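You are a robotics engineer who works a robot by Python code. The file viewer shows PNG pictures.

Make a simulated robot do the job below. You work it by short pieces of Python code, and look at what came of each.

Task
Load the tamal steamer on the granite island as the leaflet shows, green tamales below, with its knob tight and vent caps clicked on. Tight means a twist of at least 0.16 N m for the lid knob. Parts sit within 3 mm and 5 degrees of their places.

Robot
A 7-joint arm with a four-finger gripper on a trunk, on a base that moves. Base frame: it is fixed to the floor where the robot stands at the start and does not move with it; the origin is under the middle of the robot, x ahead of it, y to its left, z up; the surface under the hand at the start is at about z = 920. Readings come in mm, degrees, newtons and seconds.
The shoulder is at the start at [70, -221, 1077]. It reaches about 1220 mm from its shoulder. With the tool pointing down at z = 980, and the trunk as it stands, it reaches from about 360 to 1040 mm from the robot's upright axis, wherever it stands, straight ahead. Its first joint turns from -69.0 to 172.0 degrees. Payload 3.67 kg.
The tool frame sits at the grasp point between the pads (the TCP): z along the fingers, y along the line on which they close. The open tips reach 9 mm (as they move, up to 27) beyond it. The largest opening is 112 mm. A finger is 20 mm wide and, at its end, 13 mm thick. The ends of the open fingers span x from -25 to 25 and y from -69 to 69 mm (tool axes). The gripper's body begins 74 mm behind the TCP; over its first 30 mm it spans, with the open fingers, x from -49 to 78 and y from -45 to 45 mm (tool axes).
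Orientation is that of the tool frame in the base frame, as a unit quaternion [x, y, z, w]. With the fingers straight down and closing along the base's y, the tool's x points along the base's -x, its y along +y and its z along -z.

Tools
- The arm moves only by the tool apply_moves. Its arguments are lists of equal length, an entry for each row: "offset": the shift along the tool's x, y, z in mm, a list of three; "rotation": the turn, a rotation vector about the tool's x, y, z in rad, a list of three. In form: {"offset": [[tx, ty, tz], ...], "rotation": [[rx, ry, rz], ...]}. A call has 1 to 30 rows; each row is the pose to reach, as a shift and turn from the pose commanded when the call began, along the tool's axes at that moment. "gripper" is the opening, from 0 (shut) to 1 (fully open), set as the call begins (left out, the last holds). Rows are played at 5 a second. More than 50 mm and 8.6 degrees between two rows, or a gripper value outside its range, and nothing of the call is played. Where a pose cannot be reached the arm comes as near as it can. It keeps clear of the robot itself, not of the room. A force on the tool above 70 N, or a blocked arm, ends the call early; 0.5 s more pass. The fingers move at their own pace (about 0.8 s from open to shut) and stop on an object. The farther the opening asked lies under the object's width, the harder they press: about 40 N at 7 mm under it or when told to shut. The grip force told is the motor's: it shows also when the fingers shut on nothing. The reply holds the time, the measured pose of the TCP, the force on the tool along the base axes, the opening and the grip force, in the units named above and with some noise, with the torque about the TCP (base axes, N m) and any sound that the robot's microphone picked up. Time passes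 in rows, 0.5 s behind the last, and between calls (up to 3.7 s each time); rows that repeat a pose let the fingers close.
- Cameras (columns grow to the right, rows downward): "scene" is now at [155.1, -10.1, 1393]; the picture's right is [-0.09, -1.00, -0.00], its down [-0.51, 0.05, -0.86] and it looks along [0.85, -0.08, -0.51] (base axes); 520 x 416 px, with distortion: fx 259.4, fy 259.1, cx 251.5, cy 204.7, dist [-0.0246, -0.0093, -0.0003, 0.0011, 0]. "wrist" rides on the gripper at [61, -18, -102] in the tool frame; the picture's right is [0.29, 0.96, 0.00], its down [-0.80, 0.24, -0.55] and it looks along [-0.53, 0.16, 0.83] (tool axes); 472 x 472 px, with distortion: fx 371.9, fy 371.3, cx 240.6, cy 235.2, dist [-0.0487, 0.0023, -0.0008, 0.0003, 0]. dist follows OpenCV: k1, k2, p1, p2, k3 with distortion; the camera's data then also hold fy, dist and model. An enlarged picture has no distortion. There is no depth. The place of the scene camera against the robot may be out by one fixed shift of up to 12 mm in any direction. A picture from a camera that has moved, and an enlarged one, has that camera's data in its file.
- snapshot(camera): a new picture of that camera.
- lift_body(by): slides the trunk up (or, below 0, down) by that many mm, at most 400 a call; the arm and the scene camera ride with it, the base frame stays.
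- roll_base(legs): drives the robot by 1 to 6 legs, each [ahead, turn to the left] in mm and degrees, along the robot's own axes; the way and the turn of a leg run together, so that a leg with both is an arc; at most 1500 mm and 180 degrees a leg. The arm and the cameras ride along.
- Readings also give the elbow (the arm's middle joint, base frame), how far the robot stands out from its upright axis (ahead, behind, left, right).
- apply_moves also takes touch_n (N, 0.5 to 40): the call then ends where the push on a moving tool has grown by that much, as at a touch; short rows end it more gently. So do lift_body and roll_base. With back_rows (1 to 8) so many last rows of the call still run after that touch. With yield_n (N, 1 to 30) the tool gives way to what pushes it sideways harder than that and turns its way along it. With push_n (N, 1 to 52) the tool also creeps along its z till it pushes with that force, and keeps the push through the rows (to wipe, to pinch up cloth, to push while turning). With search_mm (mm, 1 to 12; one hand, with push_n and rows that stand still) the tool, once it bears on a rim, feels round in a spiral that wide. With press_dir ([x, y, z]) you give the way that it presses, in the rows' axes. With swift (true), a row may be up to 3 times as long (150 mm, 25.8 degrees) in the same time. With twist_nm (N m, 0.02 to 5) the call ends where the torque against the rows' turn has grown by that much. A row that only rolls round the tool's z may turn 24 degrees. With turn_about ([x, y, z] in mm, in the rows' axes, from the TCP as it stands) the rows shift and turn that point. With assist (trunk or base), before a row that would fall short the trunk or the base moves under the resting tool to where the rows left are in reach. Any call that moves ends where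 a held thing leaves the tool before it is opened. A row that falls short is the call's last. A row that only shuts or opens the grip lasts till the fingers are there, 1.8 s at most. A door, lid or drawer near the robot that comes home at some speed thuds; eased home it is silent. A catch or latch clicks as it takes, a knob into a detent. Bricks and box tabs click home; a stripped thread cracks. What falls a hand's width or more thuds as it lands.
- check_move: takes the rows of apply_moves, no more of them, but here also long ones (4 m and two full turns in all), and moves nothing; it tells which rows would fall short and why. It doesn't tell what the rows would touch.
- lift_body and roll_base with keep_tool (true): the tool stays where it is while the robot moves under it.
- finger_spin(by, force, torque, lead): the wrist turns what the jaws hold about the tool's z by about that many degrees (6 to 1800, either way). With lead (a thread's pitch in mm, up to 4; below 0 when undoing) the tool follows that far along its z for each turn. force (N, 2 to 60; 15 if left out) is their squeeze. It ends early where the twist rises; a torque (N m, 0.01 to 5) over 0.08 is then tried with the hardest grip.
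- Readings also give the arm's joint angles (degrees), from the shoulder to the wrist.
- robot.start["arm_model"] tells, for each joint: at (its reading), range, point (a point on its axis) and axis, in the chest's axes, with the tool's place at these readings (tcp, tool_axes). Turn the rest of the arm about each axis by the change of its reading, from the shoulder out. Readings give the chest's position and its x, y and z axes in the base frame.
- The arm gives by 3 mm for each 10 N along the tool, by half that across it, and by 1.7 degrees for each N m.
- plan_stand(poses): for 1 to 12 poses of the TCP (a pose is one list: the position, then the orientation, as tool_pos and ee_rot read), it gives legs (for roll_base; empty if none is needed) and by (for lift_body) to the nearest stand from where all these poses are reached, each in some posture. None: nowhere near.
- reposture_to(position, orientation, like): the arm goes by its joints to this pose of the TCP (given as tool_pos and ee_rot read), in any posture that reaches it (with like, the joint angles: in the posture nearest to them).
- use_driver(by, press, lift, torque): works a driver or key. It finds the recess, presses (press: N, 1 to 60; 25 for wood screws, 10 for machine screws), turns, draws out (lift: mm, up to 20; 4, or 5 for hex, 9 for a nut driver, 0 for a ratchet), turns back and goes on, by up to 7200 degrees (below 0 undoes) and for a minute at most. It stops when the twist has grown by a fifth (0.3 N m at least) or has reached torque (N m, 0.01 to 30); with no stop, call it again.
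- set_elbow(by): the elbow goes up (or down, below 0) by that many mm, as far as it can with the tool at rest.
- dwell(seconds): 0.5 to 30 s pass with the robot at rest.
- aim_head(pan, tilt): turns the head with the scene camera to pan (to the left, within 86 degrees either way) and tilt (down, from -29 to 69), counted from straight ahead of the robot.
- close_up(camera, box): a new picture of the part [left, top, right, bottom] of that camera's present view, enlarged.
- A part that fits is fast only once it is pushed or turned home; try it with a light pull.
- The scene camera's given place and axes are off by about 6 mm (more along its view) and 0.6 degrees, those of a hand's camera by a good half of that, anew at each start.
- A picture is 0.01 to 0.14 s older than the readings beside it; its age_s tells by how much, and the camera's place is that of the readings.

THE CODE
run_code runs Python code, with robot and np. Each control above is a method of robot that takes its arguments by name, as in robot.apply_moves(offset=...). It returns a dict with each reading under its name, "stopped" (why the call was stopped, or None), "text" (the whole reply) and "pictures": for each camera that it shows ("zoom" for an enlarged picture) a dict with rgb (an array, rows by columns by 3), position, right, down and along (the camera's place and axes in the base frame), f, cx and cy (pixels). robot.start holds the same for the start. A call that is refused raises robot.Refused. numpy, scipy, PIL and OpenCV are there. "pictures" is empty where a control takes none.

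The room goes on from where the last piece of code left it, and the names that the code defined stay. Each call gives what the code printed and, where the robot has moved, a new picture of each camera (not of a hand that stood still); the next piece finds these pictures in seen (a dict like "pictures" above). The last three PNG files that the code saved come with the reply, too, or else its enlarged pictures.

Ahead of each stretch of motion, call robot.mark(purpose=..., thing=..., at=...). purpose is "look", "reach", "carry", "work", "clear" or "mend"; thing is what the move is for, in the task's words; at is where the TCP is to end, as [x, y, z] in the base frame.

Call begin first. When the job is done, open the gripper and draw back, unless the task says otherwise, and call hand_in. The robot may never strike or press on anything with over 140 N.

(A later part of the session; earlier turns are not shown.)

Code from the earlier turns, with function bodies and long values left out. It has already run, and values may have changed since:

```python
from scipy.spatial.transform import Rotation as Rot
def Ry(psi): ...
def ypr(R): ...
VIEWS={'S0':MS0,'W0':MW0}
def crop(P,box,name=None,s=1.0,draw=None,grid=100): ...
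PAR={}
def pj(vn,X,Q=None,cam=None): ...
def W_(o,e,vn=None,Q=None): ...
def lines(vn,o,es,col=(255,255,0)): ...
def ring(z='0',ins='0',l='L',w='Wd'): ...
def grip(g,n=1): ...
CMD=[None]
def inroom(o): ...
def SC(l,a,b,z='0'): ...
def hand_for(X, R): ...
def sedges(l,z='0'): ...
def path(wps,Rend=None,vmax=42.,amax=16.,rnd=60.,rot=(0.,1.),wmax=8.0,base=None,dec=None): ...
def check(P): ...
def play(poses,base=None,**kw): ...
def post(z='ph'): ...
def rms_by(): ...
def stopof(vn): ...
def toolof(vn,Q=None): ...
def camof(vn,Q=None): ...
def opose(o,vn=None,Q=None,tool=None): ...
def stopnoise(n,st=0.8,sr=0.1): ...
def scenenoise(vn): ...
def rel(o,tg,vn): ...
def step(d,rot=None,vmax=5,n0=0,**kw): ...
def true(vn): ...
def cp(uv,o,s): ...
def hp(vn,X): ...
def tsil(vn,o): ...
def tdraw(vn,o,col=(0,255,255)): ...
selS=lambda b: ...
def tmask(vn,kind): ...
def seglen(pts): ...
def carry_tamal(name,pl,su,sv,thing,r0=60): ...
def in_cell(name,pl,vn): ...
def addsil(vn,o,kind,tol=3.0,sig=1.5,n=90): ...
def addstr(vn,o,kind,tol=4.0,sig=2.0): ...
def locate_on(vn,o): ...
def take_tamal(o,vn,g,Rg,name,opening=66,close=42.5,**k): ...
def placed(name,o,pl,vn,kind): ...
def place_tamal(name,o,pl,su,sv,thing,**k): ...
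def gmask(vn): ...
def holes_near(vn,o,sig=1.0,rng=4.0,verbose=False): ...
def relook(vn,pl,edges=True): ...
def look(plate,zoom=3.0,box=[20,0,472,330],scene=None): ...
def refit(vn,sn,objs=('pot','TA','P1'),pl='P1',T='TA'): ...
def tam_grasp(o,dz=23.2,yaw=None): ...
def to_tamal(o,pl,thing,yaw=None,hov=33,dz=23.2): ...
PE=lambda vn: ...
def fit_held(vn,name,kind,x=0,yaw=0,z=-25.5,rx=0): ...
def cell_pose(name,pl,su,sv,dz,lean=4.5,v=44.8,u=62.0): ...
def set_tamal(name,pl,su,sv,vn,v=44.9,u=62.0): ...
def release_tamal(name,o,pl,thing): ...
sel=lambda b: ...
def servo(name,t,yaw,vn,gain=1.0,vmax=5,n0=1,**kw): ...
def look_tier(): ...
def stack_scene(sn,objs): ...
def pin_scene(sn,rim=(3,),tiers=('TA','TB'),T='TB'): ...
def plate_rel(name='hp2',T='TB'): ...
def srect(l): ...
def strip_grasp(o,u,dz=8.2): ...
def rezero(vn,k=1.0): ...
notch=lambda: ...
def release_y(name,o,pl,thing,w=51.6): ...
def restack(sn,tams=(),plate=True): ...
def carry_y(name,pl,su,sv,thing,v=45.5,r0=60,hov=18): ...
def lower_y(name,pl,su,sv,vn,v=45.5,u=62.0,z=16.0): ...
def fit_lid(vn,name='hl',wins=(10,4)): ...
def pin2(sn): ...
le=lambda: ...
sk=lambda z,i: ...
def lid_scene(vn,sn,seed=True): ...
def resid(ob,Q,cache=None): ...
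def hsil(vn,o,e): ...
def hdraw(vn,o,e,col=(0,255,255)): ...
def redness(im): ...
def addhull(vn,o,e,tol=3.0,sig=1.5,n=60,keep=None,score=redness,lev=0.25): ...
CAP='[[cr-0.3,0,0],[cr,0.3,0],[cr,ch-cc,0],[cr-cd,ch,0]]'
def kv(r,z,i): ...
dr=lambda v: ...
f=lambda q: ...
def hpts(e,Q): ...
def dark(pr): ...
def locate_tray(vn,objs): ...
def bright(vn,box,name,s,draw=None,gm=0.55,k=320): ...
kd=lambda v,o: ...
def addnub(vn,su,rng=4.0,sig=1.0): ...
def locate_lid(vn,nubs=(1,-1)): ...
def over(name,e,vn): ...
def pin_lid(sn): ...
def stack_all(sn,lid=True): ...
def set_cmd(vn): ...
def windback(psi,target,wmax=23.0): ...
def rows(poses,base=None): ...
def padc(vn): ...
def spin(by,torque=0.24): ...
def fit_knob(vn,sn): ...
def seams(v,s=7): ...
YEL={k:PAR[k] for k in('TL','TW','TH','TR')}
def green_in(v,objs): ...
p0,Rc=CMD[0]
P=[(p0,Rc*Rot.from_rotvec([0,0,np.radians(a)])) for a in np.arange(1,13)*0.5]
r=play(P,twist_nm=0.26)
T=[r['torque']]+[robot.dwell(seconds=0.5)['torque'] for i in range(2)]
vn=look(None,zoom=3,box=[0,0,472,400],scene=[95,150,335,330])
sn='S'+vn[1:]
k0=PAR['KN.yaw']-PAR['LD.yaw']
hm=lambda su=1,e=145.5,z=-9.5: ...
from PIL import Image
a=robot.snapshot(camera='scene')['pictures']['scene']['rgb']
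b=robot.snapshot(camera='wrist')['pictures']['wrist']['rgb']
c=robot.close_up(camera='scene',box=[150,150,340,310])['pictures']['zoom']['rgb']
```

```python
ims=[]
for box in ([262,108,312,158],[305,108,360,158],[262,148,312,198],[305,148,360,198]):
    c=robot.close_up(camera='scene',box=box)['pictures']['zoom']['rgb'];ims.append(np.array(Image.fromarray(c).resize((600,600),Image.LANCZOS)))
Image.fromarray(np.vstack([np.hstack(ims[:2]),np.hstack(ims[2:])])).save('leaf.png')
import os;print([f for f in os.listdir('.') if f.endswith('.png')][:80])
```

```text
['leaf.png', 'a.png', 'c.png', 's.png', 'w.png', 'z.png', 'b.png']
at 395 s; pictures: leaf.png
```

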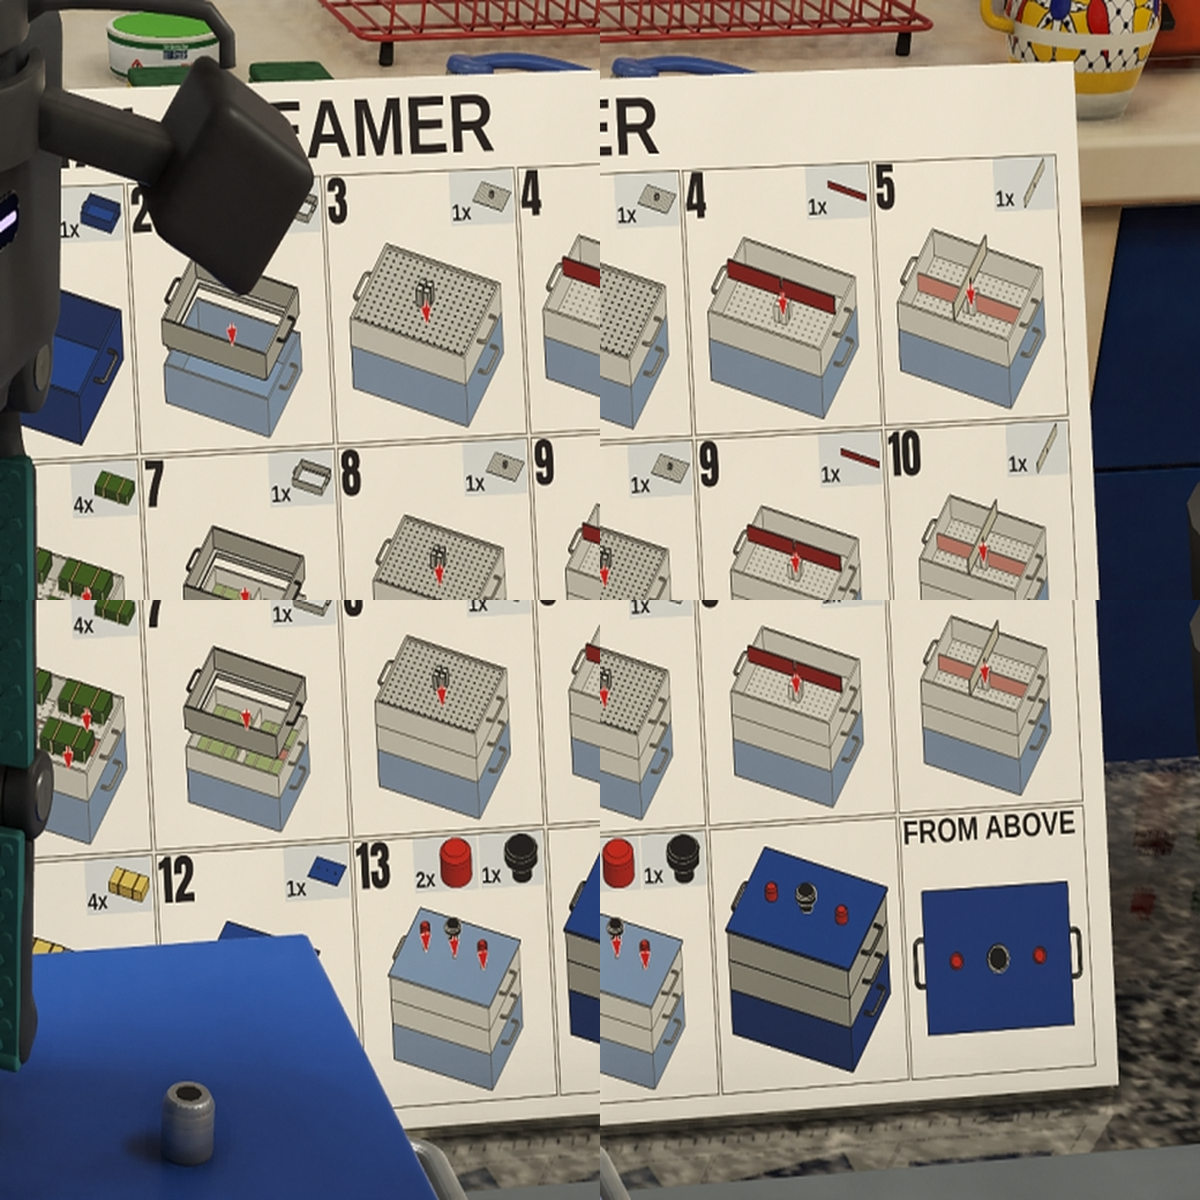

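```python
set_cmd(vn)
print(CMD[0][0],ypr(CMD[0][1]))
Rn=Rot.from_euler('x',-5,degrees=True)*Ry(92)
hc=W_('TA','[139.5,0,-12]').reshape(3);print('handle',hc)
tgt=np.array([hc[0]-0.5,136.0,1061.0])
p0=CMD[0][0]
P=path([[p0[0],p0[1],1200],[660,146,1200],[tgt[0],144,1100],tgt],Rn,vmax=36,amax=12,rnd=[22,50,30],rot=(0.12,0.7))
print(len(P));
for p,R in P:print(p.round(1),ypr(R))
check(P)
```

```text
[ 663.61  -36.78 1164.24] [61.79 -0.39 -0.34]
handle [ 657.29  102.77 1046.45]
13
[ 663.6  -36.8 1170.1] [61.79 -0.39 -0.34]
[ 663.6  -35.5 1187.7] [61.79 -0.39 -0.34]
[ 663.1  -11.4 1200. ] [63.21 -0.31 -0.55]
[ 662.4   23.9 1200. ] [68.31 -0.09 -1.32]
[ 661.7   59.3 1200. ] [74.63  0.08 -2.29]
[ 661.    94.6 1200. ] [81.25  0.15 -3.33]
[ 660.1  128.3 1191.7] [87.28  0.1  -4.27]
[ 658.8  144.4 1161.5] [91.81  0.01 -4.97]
[ 657.6  144.5 1126.3] [92.  0. -5.]
[ 657.   142.4 1097.5] [92.  0. -5.]
[ 656.8  139.3 1077.2] [92.  0. -5.]
[ 656.8  136.8 1065. ] [92.  0. -5.]
[ 656.8  136.  1061. ] [92.  0. -5.]
13 rows: every row is in reach
at 395 s; pictures: scene, wrist
```

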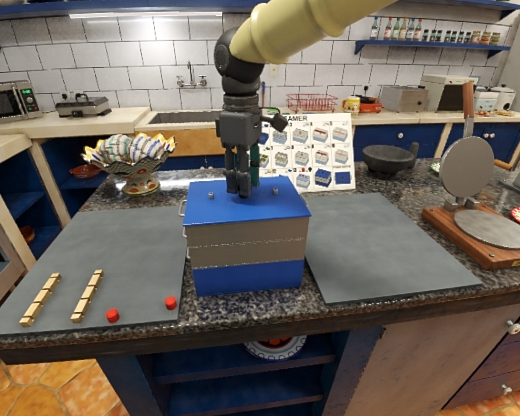

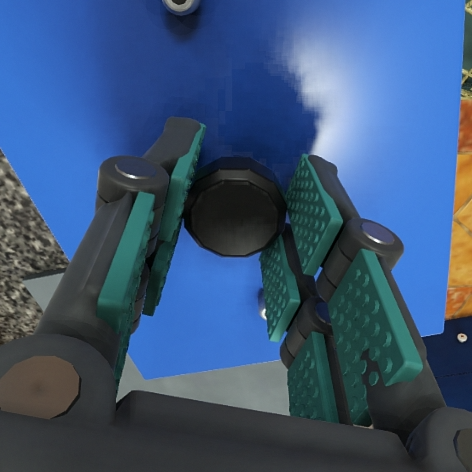

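```python
robot.mark(purpose='clear',thing='lid knob',at=[663.6,-36.8,1204])
grip(45/112)
P=path([[p0[0],p0[1],1205],[660,146,1203],[tgt[0],144,1100],tgt],Rn,vmax=36,amax=12,rnd=[18,50,30],rot=(0.13,0.7))
robot.mark(purpose='mend',thing='lower tier (ease it back to the middle of the pot)',at=[float(v) for v in tgt])
r=play(P)
vn=look(None,zoom=3,box=[0,0,472,400],scene=[165,150,335,300]);sn='S'+vn[1:];print(vn)
print(r['text'])
```

```text
t 395.5 pos [ 662.3  -36.2 1166.7] yaw/ty/tx [61.59 -0.27 -0.24] F [-0.3, 0.5, 0.3] T [-0.01, 0.0, -0.02] w 45.2 gf 0.1 stopped None
    mean force: [-0.24, 0.66, 0.61] | joint angles: [156.5, 12.9, 35.4, 101.2, -26.0, -67.9, -21.5] | joints allow a turn about the tool's z of: [120.0, -180.0] | chest position: [-0.0, -0.3, 1079.0]
t 398.6 pos [ 657.1  135.7 1063. ] yaw/ty/tx [92.03 -0.01 -4.94] F [0.4, -0.4, -0.3] T [0.01, 0.01, 0.0] w 45.2 gf 0.1 stopped None
    joint angles: [144.9, -0.7, 45.6, 95.8, -30.9, -64.6, -36.0] | joints allow a turn about the tool's z of: [80.0, -160.0] | chest position: [-0.6, 0.6, 1080.5]
    at [ 656.31  136.07 1061.82] [92.14 -0.1  -4.88]  off aim [-0.48  0.07  0.82]  meas-cmd [-0.48  0.07  0.82] [ 0.14 -0.1   0.12]
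W109
time_s: 398.6
tool_pos: [657.1, 135.7, 1063.0]
ee_rot: [0.719, -0.694, 0.03, 0.031]
force: [0.4, -0.4, -0.3]
torque: [0.01, 0.01, 0.0]
width: 45.2
grasp_force: 0.1
joint angles: [144.9, -0.7, 45.6, 95.8, -30.9, -64.6, -36.0]
elbow: [392.3, -188.9, 1492.8]
joints allow a turn about the tool's z of: [80.0, -160.0]
trunk travel left (down, up): [-528.0, 312.0]
robot x, y, heading: [-0.4, -2.1, -0.1]
stands out: [720.0, 280.0, 300.0, 302.0]
chest position: [-0.6, 0.6, 1080.5]
chest axes: [[1.0, 0.0001, -0.0003], [-0.0001, 1.0, 0.0002], [0.0003, -0.0002, 1.0]]
head pan, tilt: [-5.4, 30.9]
at 399 s; pictures: scene, wrist, 2518_zoom.png, 2519_zoom.png, 2520_zoom.png
```

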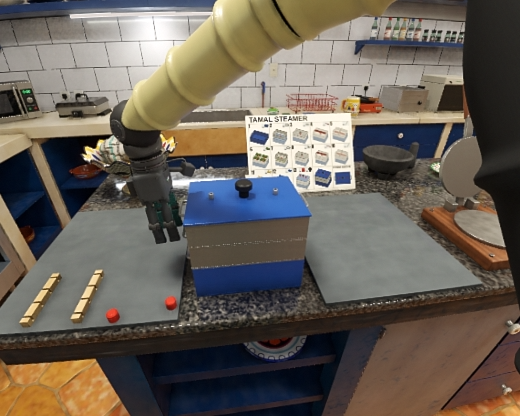

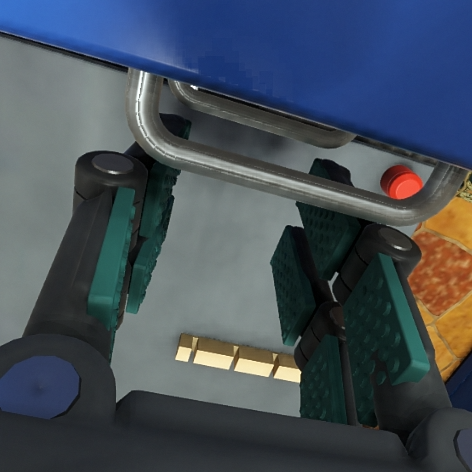

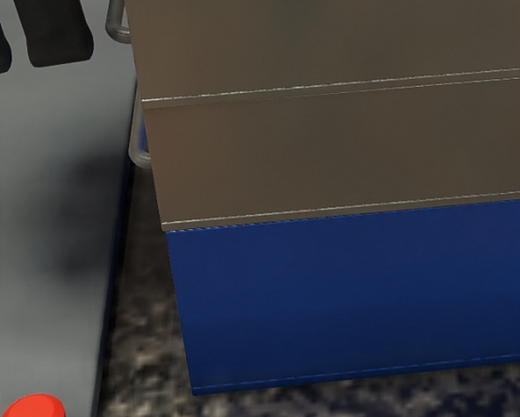

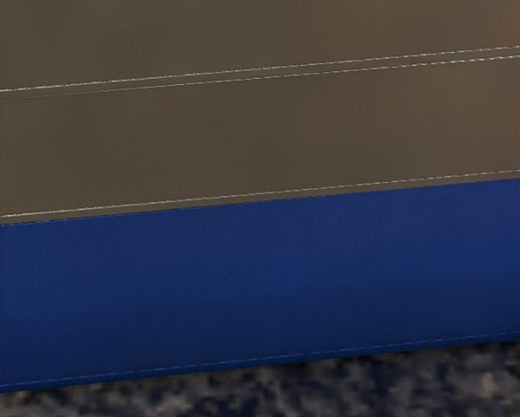

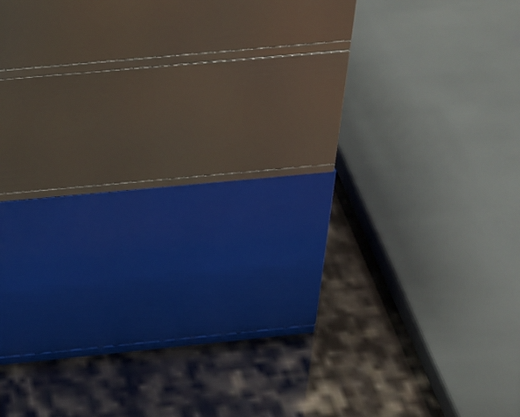

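```python
stack_all(sn)
Image.fromarray(seams(sn)).save('a.png')
```

```text
n 4 rms 0.43
scene [0.79, 0.24, -0.93, -0.03, -0.0, 0.01]
TA minus pot [-0.11  1.02 55.48] [-0.  0. -0.]
TB minus pot [ -0.13   1.04 111.06] [ 0.01  0.   -0.  ]
[0.98, 0.97]
LD.x=662.95±0.35  LD.y=-36.46±0.10  LD.z=1119.37±0.18  LD.yaw=92.54±0.12  LD.rx=0.00±0.09  LD.ry=-0.03±0.07
n 6 rms 0.51
LD minus TB [0.82 0.22 5.34] [ 0.55 -0.03  0.  ]
LD minus pot [  0.69   1.25 116.4 ] [ 0.56 -0.03  0.  ]
at 399 s; pictures: a.png
```

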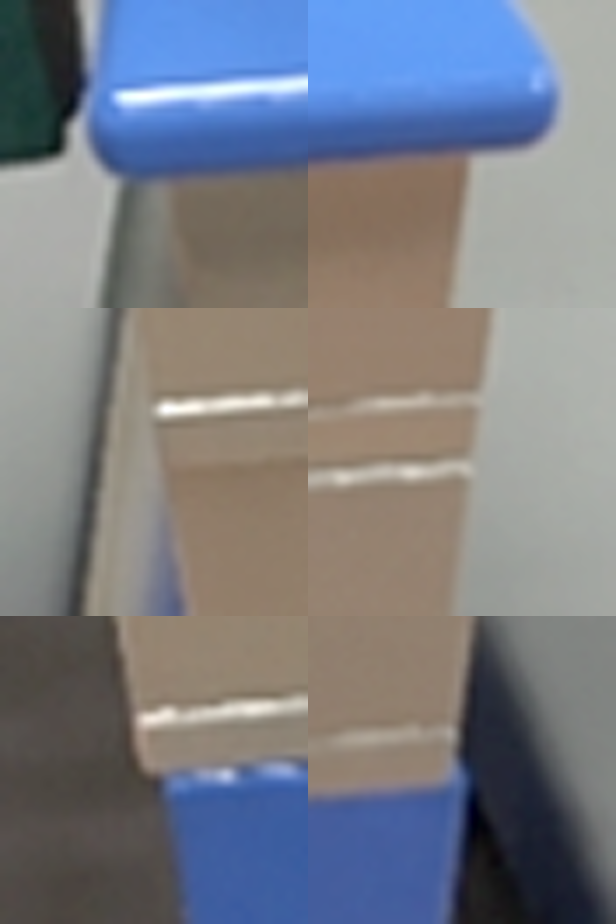

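```python
def hmod(su=1,e=139.5,z=-12,v=32):
    return [f'[[{su*e},-{v-6},{z}],[{su*e},{v-6},{z}]]',f'[[{su*(e-6)},-{v-6},{z}],[{su*(e-6)},{v-6},{z}]]']+[f'[[{su*120},{s*(v+d)},{z}],[{su*(e-3)},{s*(v+d)},{z}]]' for s in(1,-1) for d in(3,-3)]
D=lines(vn,'TB',hmod())+lines(vn,'TA',hmod(),(0,255,0))+lines(vn,'LD',ring('-0.6','0.2','LL','LW'),(255,0,0))
bright(vn,[0,0,1416,1200],'a.png',0.9,D,gm=0.8,k=280)
D=lines(sn,'TB',hmod())+lines(sn,'TA',hmod(),(0,255,0))+lines(sn,'pot',hmod(),(255,0,0))
print(VIEWS[sn]['rgb'].shape)
bright(sn,[0,150,330,800],'b.png',2,D,gm=0.7,k=300)
true(vn)
```

```text
a.png origin 0 0 scale 0.9 (1080, 1274, 3)
(910, 1027, 3)
b.png origin 0 150 scale 2 (1300, 660, 3)
true [ 656.31  136.07 1061.82] [92.14 -0.1  -4.88] true-cmd [-0.48  0.07  0.82] [ 0.14 -0.1   0.12]
at 399 s; pictures: a.png, b.png
```

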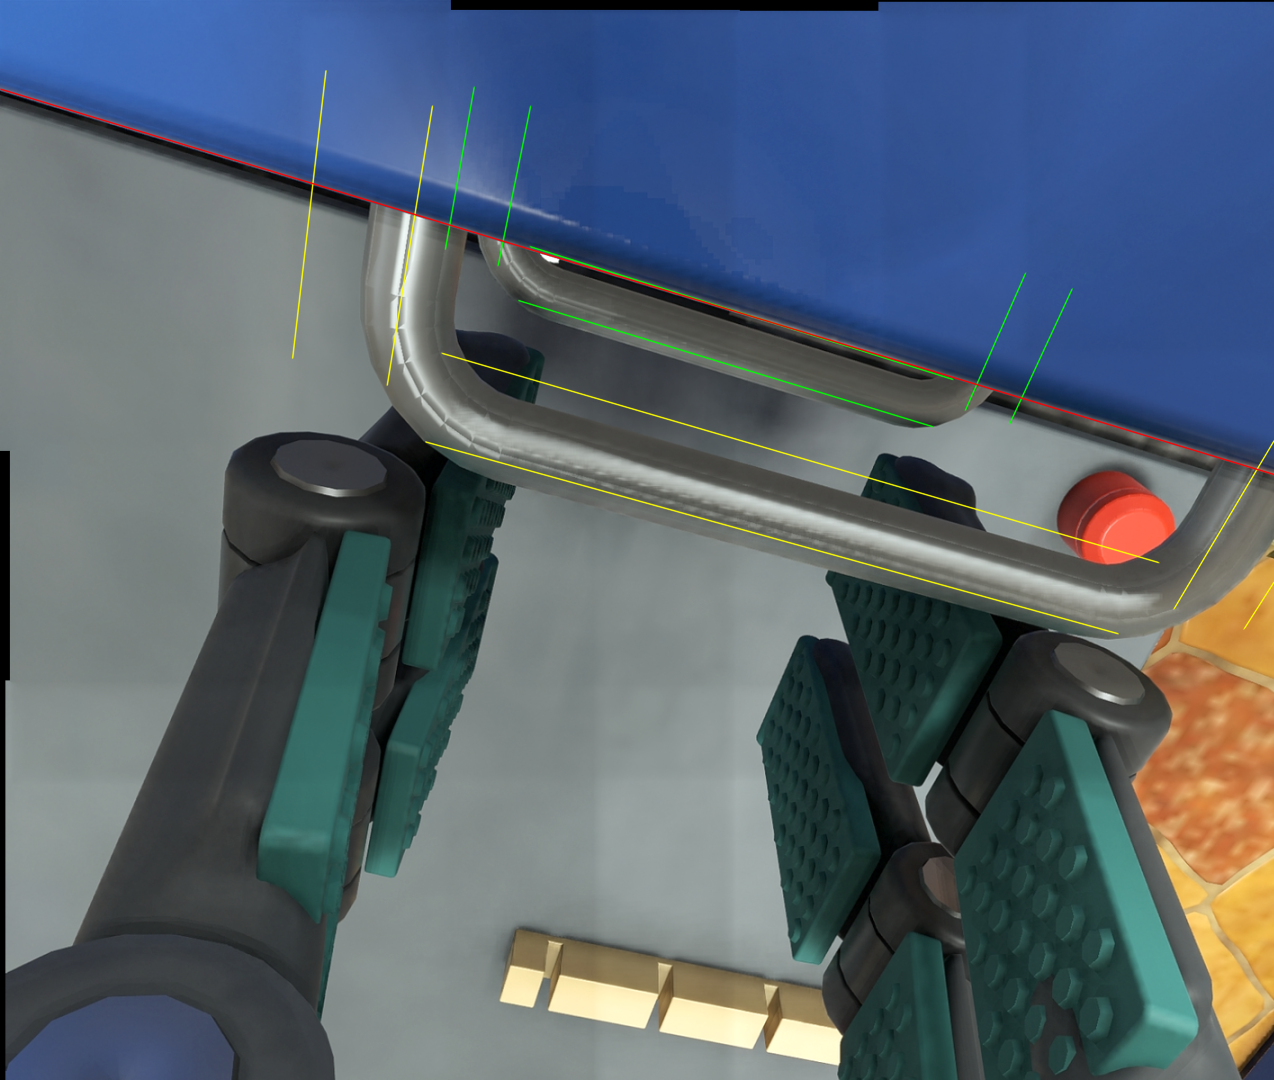

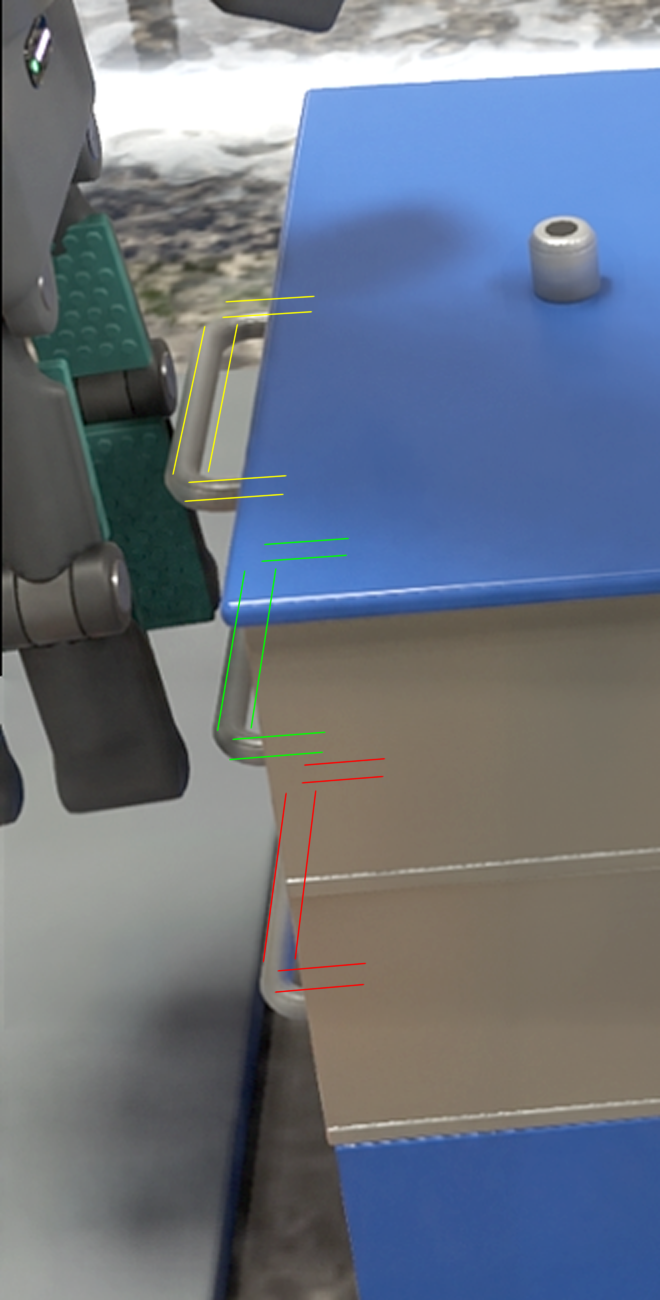

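```python
p0,Rc=CMD[0];dirn=np.array([np.sin(np.radians(2)),-np.cos(np.radians(2)),0])
P=[(p0+dirn*s+[0.5,0,-z],Rc) for s,z in[(0.8,2.5),(2.2,4.5),(3.6,5),(4.8,5),(5.8,5),(6.8,5),(7.8,5),(8.8,5),(9.8,5),(10.8,5)]]
robot.mark(purpose='mend',thing='lower tier (ease it back to the middle of the pot)',at=[657.5,126,1056])
r=play(P,gripper=28/112,touch_n=3)
vn=look(None,zoom=3,box=[0,0,472,400],scene=[165,150,335,300]);sn='S'+vn[1:];print(vn)
print(r['text'])
stack_all(sn)
Image.fromarray(seams(sn)).save('a.png')
bright(sn,[0,150,330,800],'b.png',2,None,gm=0.7,k=300)
```

```text
t 400.7 pos [ 656.7  131.1 1058.6] yaw/ty/tx [92.03 -0.01 -4.94] F [1.0, 0.8, 0.3] T [0.02, 0.03, 0.0] w 28.0 gf 0.2 stopped stopped in row 8: the force on the tool changed by as much as was asked; the commanded pose now lies on the row's line, as far along as the tool got
    joint angles: [144.9, -0.4, 45.2, 96.5, -31.1, -64.0, -36.1] | joints allow a turn about the tool's z of: [80.0, -160.0] | chest position: [-0.7, 0.7, 1080.5] | stopped in row 8: the force on the tool changed by as much as was asked; the commanded pose now lies on the row's line, as far along as the tool got
    at [ 657.    129.9  1056.69] [92.06 -0.32 -4.82]  off aim [-0.67  4.7   0.69]  meas-cmd [-0.6  2.7  0. ] [ 0.06 -0.32  0.18]
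W110
time_s: 400.7
tool_pos: [656.7, 131.1, 1058.6]
ee_rot: [0.719, -0.694, 0.03, 0.031]
force: [1.0, 0.8, 0.3]
torque: [0.02, 0.03, 0.0]
width: 28.0
grasp_force: 0.2
joint angles: [144.9, -0.4, 45.2, 96.5, -31.1, -64.0, -36.1]
elbow: [389.3, -190.8, 1491.8]
joints allow a turn about the tool's z of: [80.0, -160.0]
trunk travel left (down, up): [-528.0, 312.0]
robot x, y, heading: [-0.4, -2.1, -0.1]
stands out: [720.0, 280.0, 300.0, 302.0]
chest position: [-0.7, 0.7, 1080.5]
chest axes: [[1.0, 0.0, -0.0002], [0.0, 1.0, 0.0001], [0.0002, -0.0001, 1.0]]
head pan, tilt: [-5.4, 30.9]
stopped in row 8: the force on the tool changed by as much as was asked; the commanded pose now lies on the row's line, as far along as the tool got

n 4 rms 0.42
scene [0.97, 0.24, -0.81, -0.03, -0.0, 0.01]
TA minus pot [-0.2   1.02 55.48] [-0.01  0.   -0.  ]
TB minus pot [ -0.15   1.06 111.06] [ 0.01  0.   -0.  ]
[0.97, 0.97]
LD.x=662.89±0.35  LD.y=-36.40±0.10  LD.z=1119.43±0.18  LD.yaw=92.54±0.12  LD.rx=-0.02±0.09  LD.ry=-0.04±0.07
n 6 rms 0.49
LD minus TB [0.79 0.26 5.4 ] [ 0.55 -0.04 -0.02]
LD minus pot [  0.63   1.31 116.46] [ 0.56 -0.04 -0.02]
b.png origin 0 150 scale 2 (1300, 660, 3)
at 401 s; pictures: scene, wrist, a.png, b.png
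```

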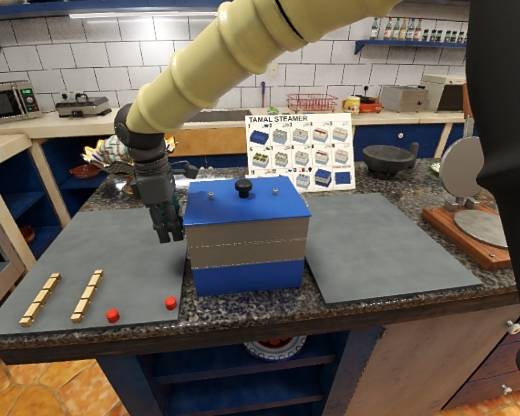

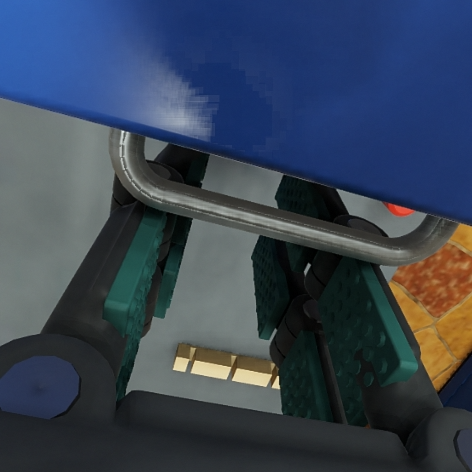

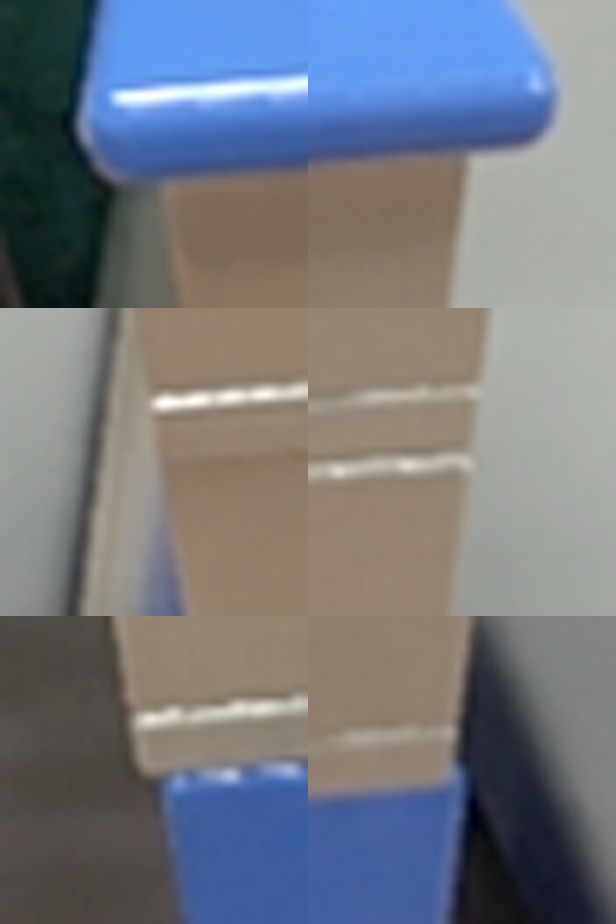

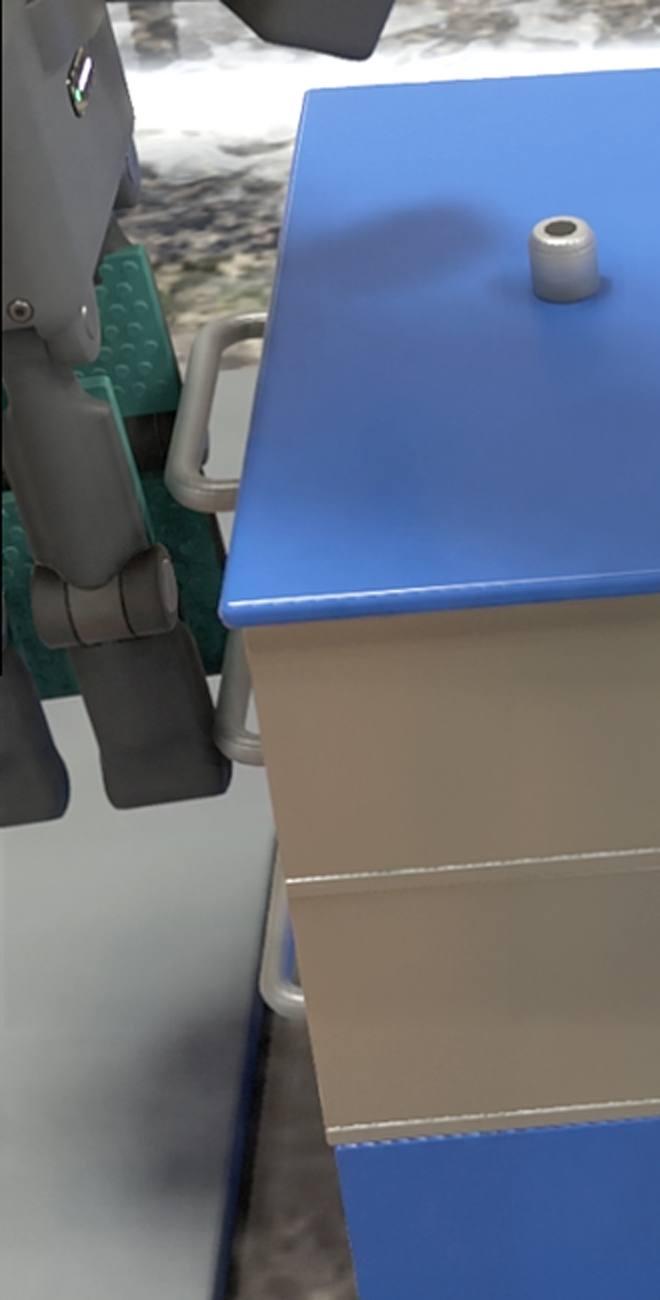

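```python
rezero(vn,1.0)
p0,Rc=CMD[0]
P=[(p0+dirn*s,Rc) for s in(1,2,2.9,3.5,3.5)]
r=play(P)
vn=look(None,zoom=3,box=[0,0,472,400],scene=[165,150,335,300]);sn='S'+vn[1:];print(vn)
stack_all(sn)
Image.fromarray(seams(sn)).save('a.png')
```

```text
t 401.8 pos [ 655.9  129.1 1056.8] yaw/ty/tx [91.87  0.   -4.78] F [1.0, 7.1, 0.5] T [0.08, 0.02, -0.06] w 28.0 gf 0.0 stopped None
    joint angles: [144.9, -0.2, 45.1, 96.7, -31.1, -63.9, -36.1] | joints allow a turn about the tool's z of: [80.0, -160.0] | chest position: [1.0, -0.7, 1079.5]
    at [ 657.23  129.97 1056.05] [91.91 -0.14 -4.81]  off aim [ 0.11  3.57 -0.64]  meas-cmd [ 0.11  3.57 -0.64] [-0.09 -0.14  0.19]
W111

n 4 rms 0.36
scene [0.98, 0.31, -0.77, -0.03, -0.0, 0.01]
TA minus pot [-0.08  0.23 55.48] [ 0.02  0.   -0.  ]
TB minus pot [ -0.11   0.4  111.06] [ 0.03  0.   -0.  ]
[0.97, 0.97]
LD.x=662.96±0.35  LD.y=-36.95±0.11  LD.z=1119.36±0.18  LD.yaw=92.55±0.12  LD.rx=0.00±0.10  LD.ry=-0.03±0.07
n 6 rms 0.51
LD minus TB [0.81 0.37 5.33] [ 0.55 -0.03  0.  ]
LD minus pot [  0.71   0.77 116.39] [ 0.57 -0.03  0.  ]
at 402 s; pictures: scene, wrist, a.png
```

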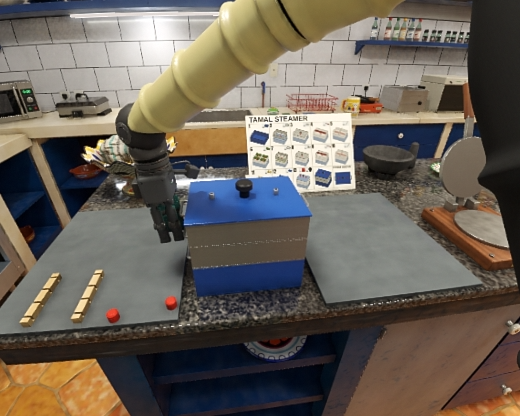

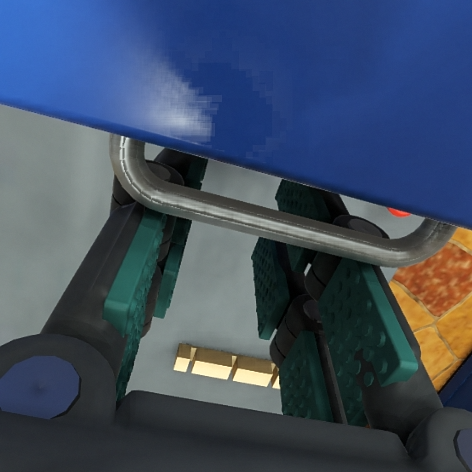

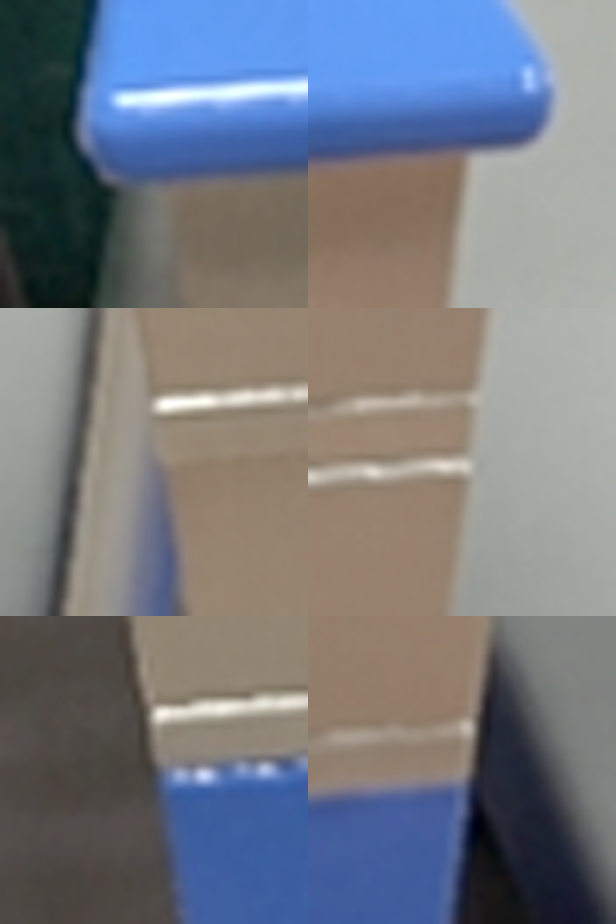

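```python
p0,Rc=CMD[0]
r=play([(p0+dirn*s,Rc) for s in(0.5,0.9)])
vn=look(None,zoom=3,box=[0,0,472,400],scene=[165,150,335,300]);sn='S'+vn[1:];print(vn)
stack_all(sn)
Image.fromarray(seams(sn)).save('a.png')
```

```text
t 402.4 pos [ 656.6  128.1 1057.7] yaw/ty/tx [91.87  0.   -4.78] F [0.5, 6.9, -0.4] T [0.12, 0.02, -0.14] w 28.0 gf 0.1 stopped None
    joint angles: [144.9, -0.1, 45.1, 96.8, -31.1, -63.8, -36.1] | joints allow a turn about the tool's z of: [80.0, -160.0] | chest position: [1.0, -0.7, 1079.5]
    at [ 657.29  128.2  1057.16] [91.88 -0.16 -4.8 ]  off aim [0.14 2.69 0.47]  meas-cmd [0.14 2.69 0.47] [-0.12 -0.16  0.2 ]
W112

n 4 rms 0.31
scene [0.9, 0.23, -0.7, -0.03, -0.0, 0.01]
TA minus pot [-0.11 -0.23 55.48] [ 0.02  0.   -0.  ]
TB minus pot [ -0.14  -0.08 111.06] [ 0.03  0.   -0.  ]
[0.98, 0.97]
LD.x=662.91±0.35  LD.y=-37.33±0.11  LD.z=1119.40±0.18  LD.yaw=92.58±0.12  LD.rx=-0.00±0.10  LD.ry=-0.04±0.07
n 6 rms 0.5
LD minus TB [0.79 0.46 5.37] [ 0.58 -0.04 -0.  ]
LD minus pot [  0.65   0.39 116.43] [ 0.61 -0.04 -0.  ]
at 402 s; pictures: scene, wrist, a.png
```

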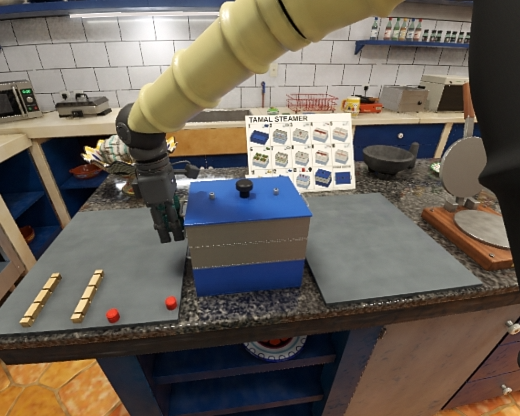

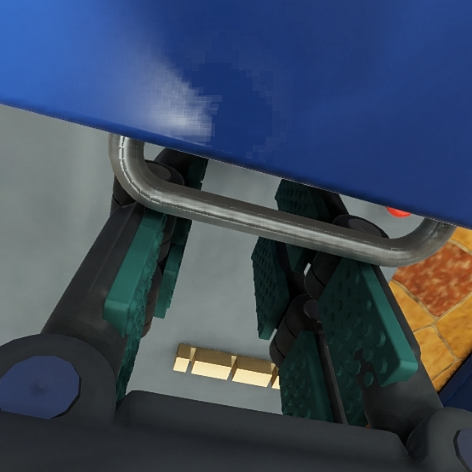

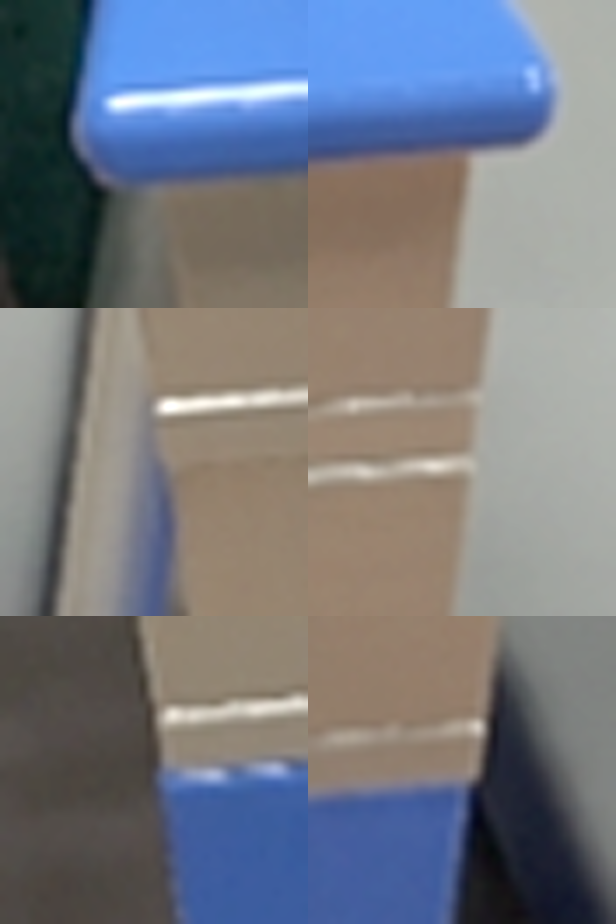

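```python
Rg=Ry(92)
c2=np.array([PAR['c2.x'],PAR['c2.y'],988.0]);hov=hand_for(c2,Rg);print(hov)
P=path([[655,168,1058],[hov[0]+6,hov[1]-3,1040],hov],Rg,vmax=36,amax=12,rnd=[22,40],rot=(0.1,0.7))
for p,R in P:print(p.round(1),ypr(R))
check(P)
robot.mark(purpose='reach',thing='first vent cap',at=[float(hov[0]),float(hov[1]),960.5])
r=play(P,gripper=28/112)
vn=look(None,zoom=3,box=[0,0,472,400],scene=[80,200,200,340]);sn='S'+vn[1:];print(vn)
print(r['text'])
```

```text
[517.31 240.68 988.  ]
[ 656.9  130.7 1056.9] [92.  0. -5.]
[ 656.1  146.3 1057.3] [92.  0. -5.]
[ 646.6  170.  1056.8] [92.    0.   -4.32]
[ 620.3  186.4 1053.3] [92.   0.  -3.1]
[ 592.8  200.9 1049.5] [92.    0.   -1.76]
[ 565.3  215.5 1045.7] [92.    0.   -0.57]
[ 538.6  229.6 1038.2] [92.  0. -0.]
[ 523.2  237.6 1020. ] [92.  0. -0.]
[ 519.   239.8 1002.5] [92.  0. -0.]
[517.7 240.5 991.6] [92.  0. -0.]
[517.3 240.7 988. ] [92.  0. -0.]
11 rows: every row is in reach
t 405.0 pos [517.2 239.8 986.4] yaw/ty/tx [91.94  0.   -0.  ] F [0.2, 0.7, 0.7] T [-0.01, 0.0, 0.02] w 28.0 gf 0.1 stopped None
    joint angles: [147.9, -9.1, 52.4, 106.8, -26.8, -49.3, -23.6] | joints allow a turn about the tool's z of: [30.0, -180.0] | chest position: [1.1, -1.2, 1079.1]
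    at [518.58 241.26 986.75] [91.94 -0.13 -0.1 ]  off aim [ 1.28  0.58 -1.25]  meas-cmd [ 1.28  0.58 -1.25] [-0.06 -0.13 -0.1 ]
W113
time_s: 405.0
tool_pos: [517.2, 239.8, 986.4]
ee_rot: [0.719, -0.695, 0.0, 0.0]
force: [0.2, 0.7, 0.7]
torque: [-0.01, 0.0, 0.02]
width: 28.0
grasp_force: 0.1
joint angles: [147.9, -9.1, 52.4, 106.8, -26.8, -49.3, -23.6]
elbow: [358.0, -112.3, 1497.9]
joints allow a turn about the tool's z of: [30.0, -180.0]
trunk travel left (down, up): [-528.0, 312.0]
robot x, y, heading: [-0.4, -2.1, -0.1]
stands out: [578.0, 280.0, 307.0, 300.0]
chest position: [1.1, -1.2, 1079.1]
chest axes: [[1.0, 0.0, -0.0003], [0.0, 1.0, 0.0001], [0.0003, -0.0001, 1.0]]
head pan, tilt: [-5.4, 30.9]
at 405 s; pictures: scene, wrist, 2620_zoom.png, 2621_zoom.png, 2622_zoom.png
```

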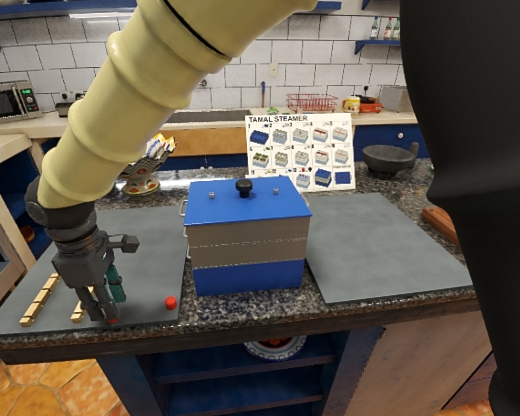

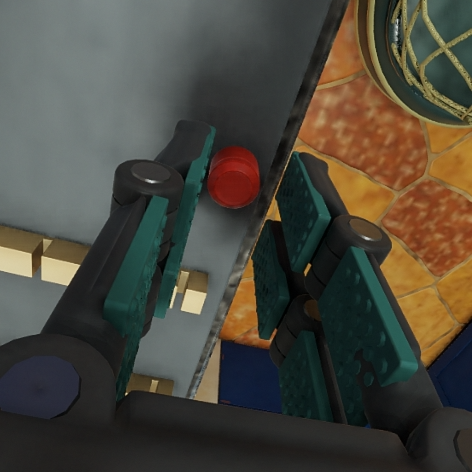

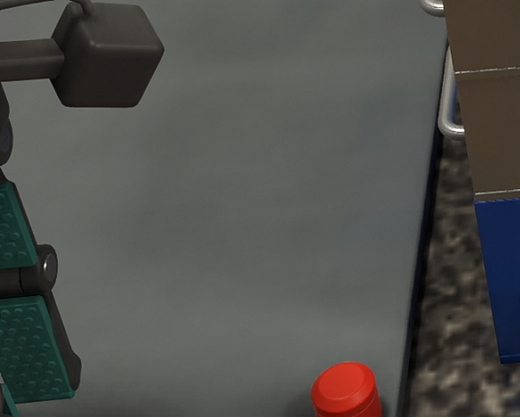

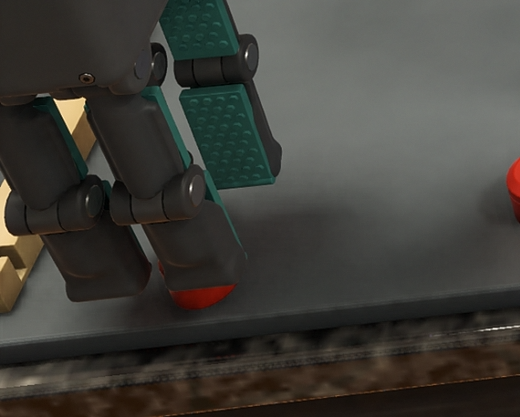

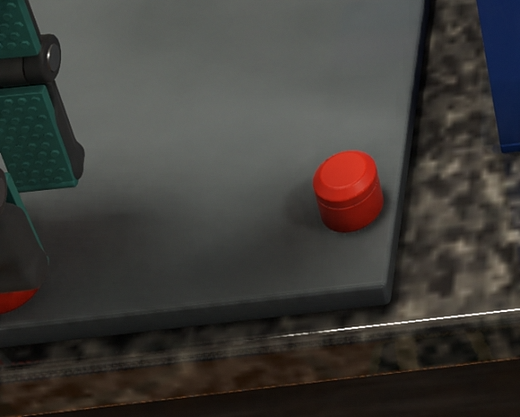

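```python
print(CAP)
locate_tray(vn,['c2'])
print('pad centre - cap',padc(vn)-[PAR['c2.x'],PAR['c2.y'],PAR['c2.z']])
q=pj(vn,W_('c2','[0,0,10]',vn).reshape(1,3))[0]
bright(vn,[q[0]-200,q[1]-200,q[0]+200,q[1]+200],'a.png',2.5,hdraw(vn,'c2',CAP),gm=0.7,k=330)
```

```text
[[cr-0.3,0,0],[cr,0.3,0],[cr,ch-cc,0],[cr-cd,ch,0]]
[60] [-2.13, -0.99, 0.3, -0.01, 0.01, 0.0] [('c2', np.float64(0.28))]
true [516.45 240.27 987.05] [91.94 -0.12 -0.11] true-cmd [-0.86 -0.41 -0.95] [-0.06 -0.12 -0.11]
pad centre - cap [-0.86 -0.41 56.15]
a.png origin 531 364 scale 2.5 (1000, 1000, 3)
at 405 s; pictures: a.png
```

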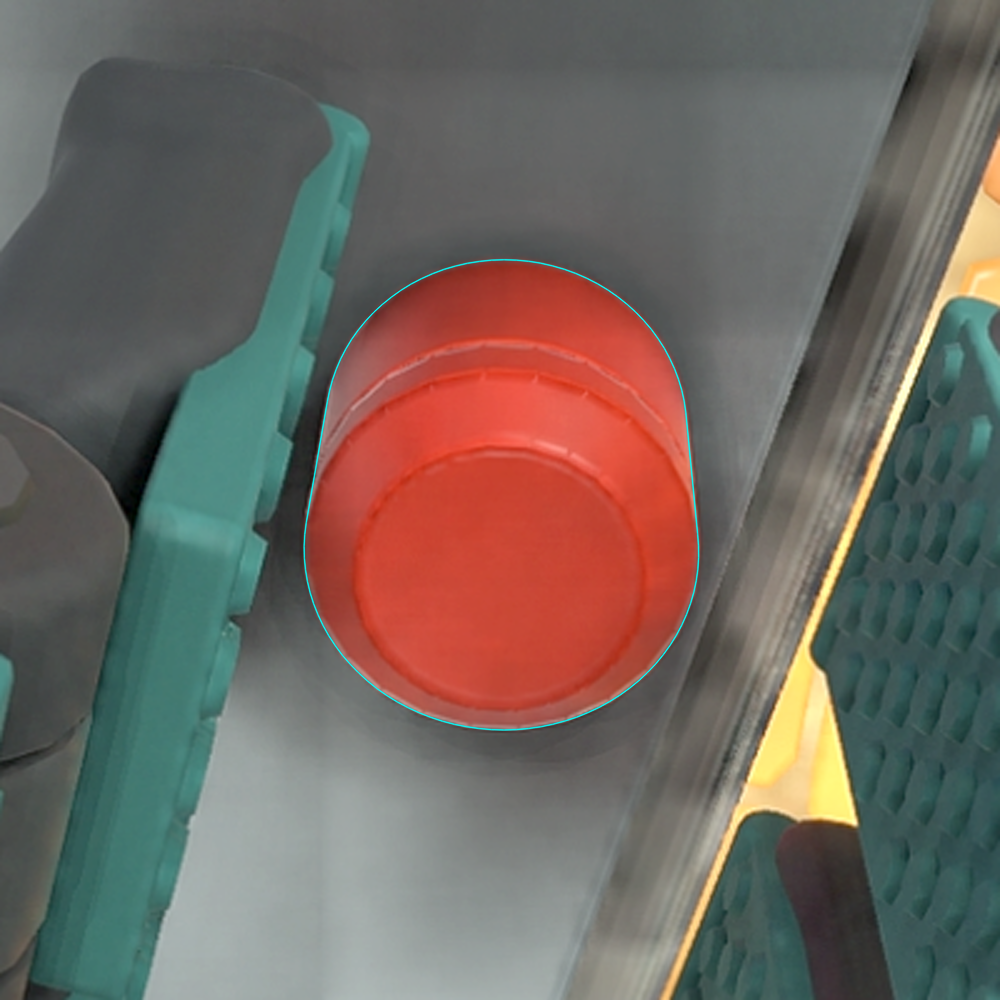

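```python
p0,Rc=CMD[0];d=np.array([0.86,0.41,-25.6])
P=[(p0+[d[0]*u,d[1]*u,d[2]*w],Rc) for u,w in[(0.7,0.22),(1,0.55),(1,0.84),(1,1)]]
r=play(P)
grip(0)
vn=look(None,zoom=3,box=[0,0,472,400],scene=[80,280,150,340]);sn='S'+vn[1:];print(vn)
```

```text
t 406.2 pos [517.4 239.8 962.1] yaw/ty/tx [91.94  0.   -0.  ] F [-0.1, 0.0, 0.0] T [0.02, 0.0, 0.03] w 28.0 gf 0.1 stopped None
    joint angles: [146.7, -10.5, 51.2, 107.5, -27.4, -46.7, -23.1] | joints allow a turn about the tool's z of: [20.0, -180.0] | chest position: [1.1, -1.2, 1079.1]
    at [518.41 240.88 962.67] [92.1  -0.07 -0.01]  off aim [ 0.24 -0.21  0.27]  meas-cmd [ 0.24 -0.21  0.27] [ 0.1  -0.07 -0.01]
t 406.8 pos [517.4 239.8 962.1] yaw/ty/tx [91.94  0.   -0.  ] F [1.1, -0.6, 0.1] T [0.03, 0.01, 0.02] w 18.7 gf 40.0 stopped None
    mean force: [-0.1, 0.12, 0.27] | joint angles: [146.7, -10.5, 51.2, 107.4, -27.4, -46.7, -23.1] | joints allow a turn about the tool's z of: [20.0, -180.0] | chest position: [0.9, -1.2, 1079.1]
W114
at 407 s; pictures: scene, wrist, 2638_zoom.png, 2639_zoom.png, 2641_zoom.png
```

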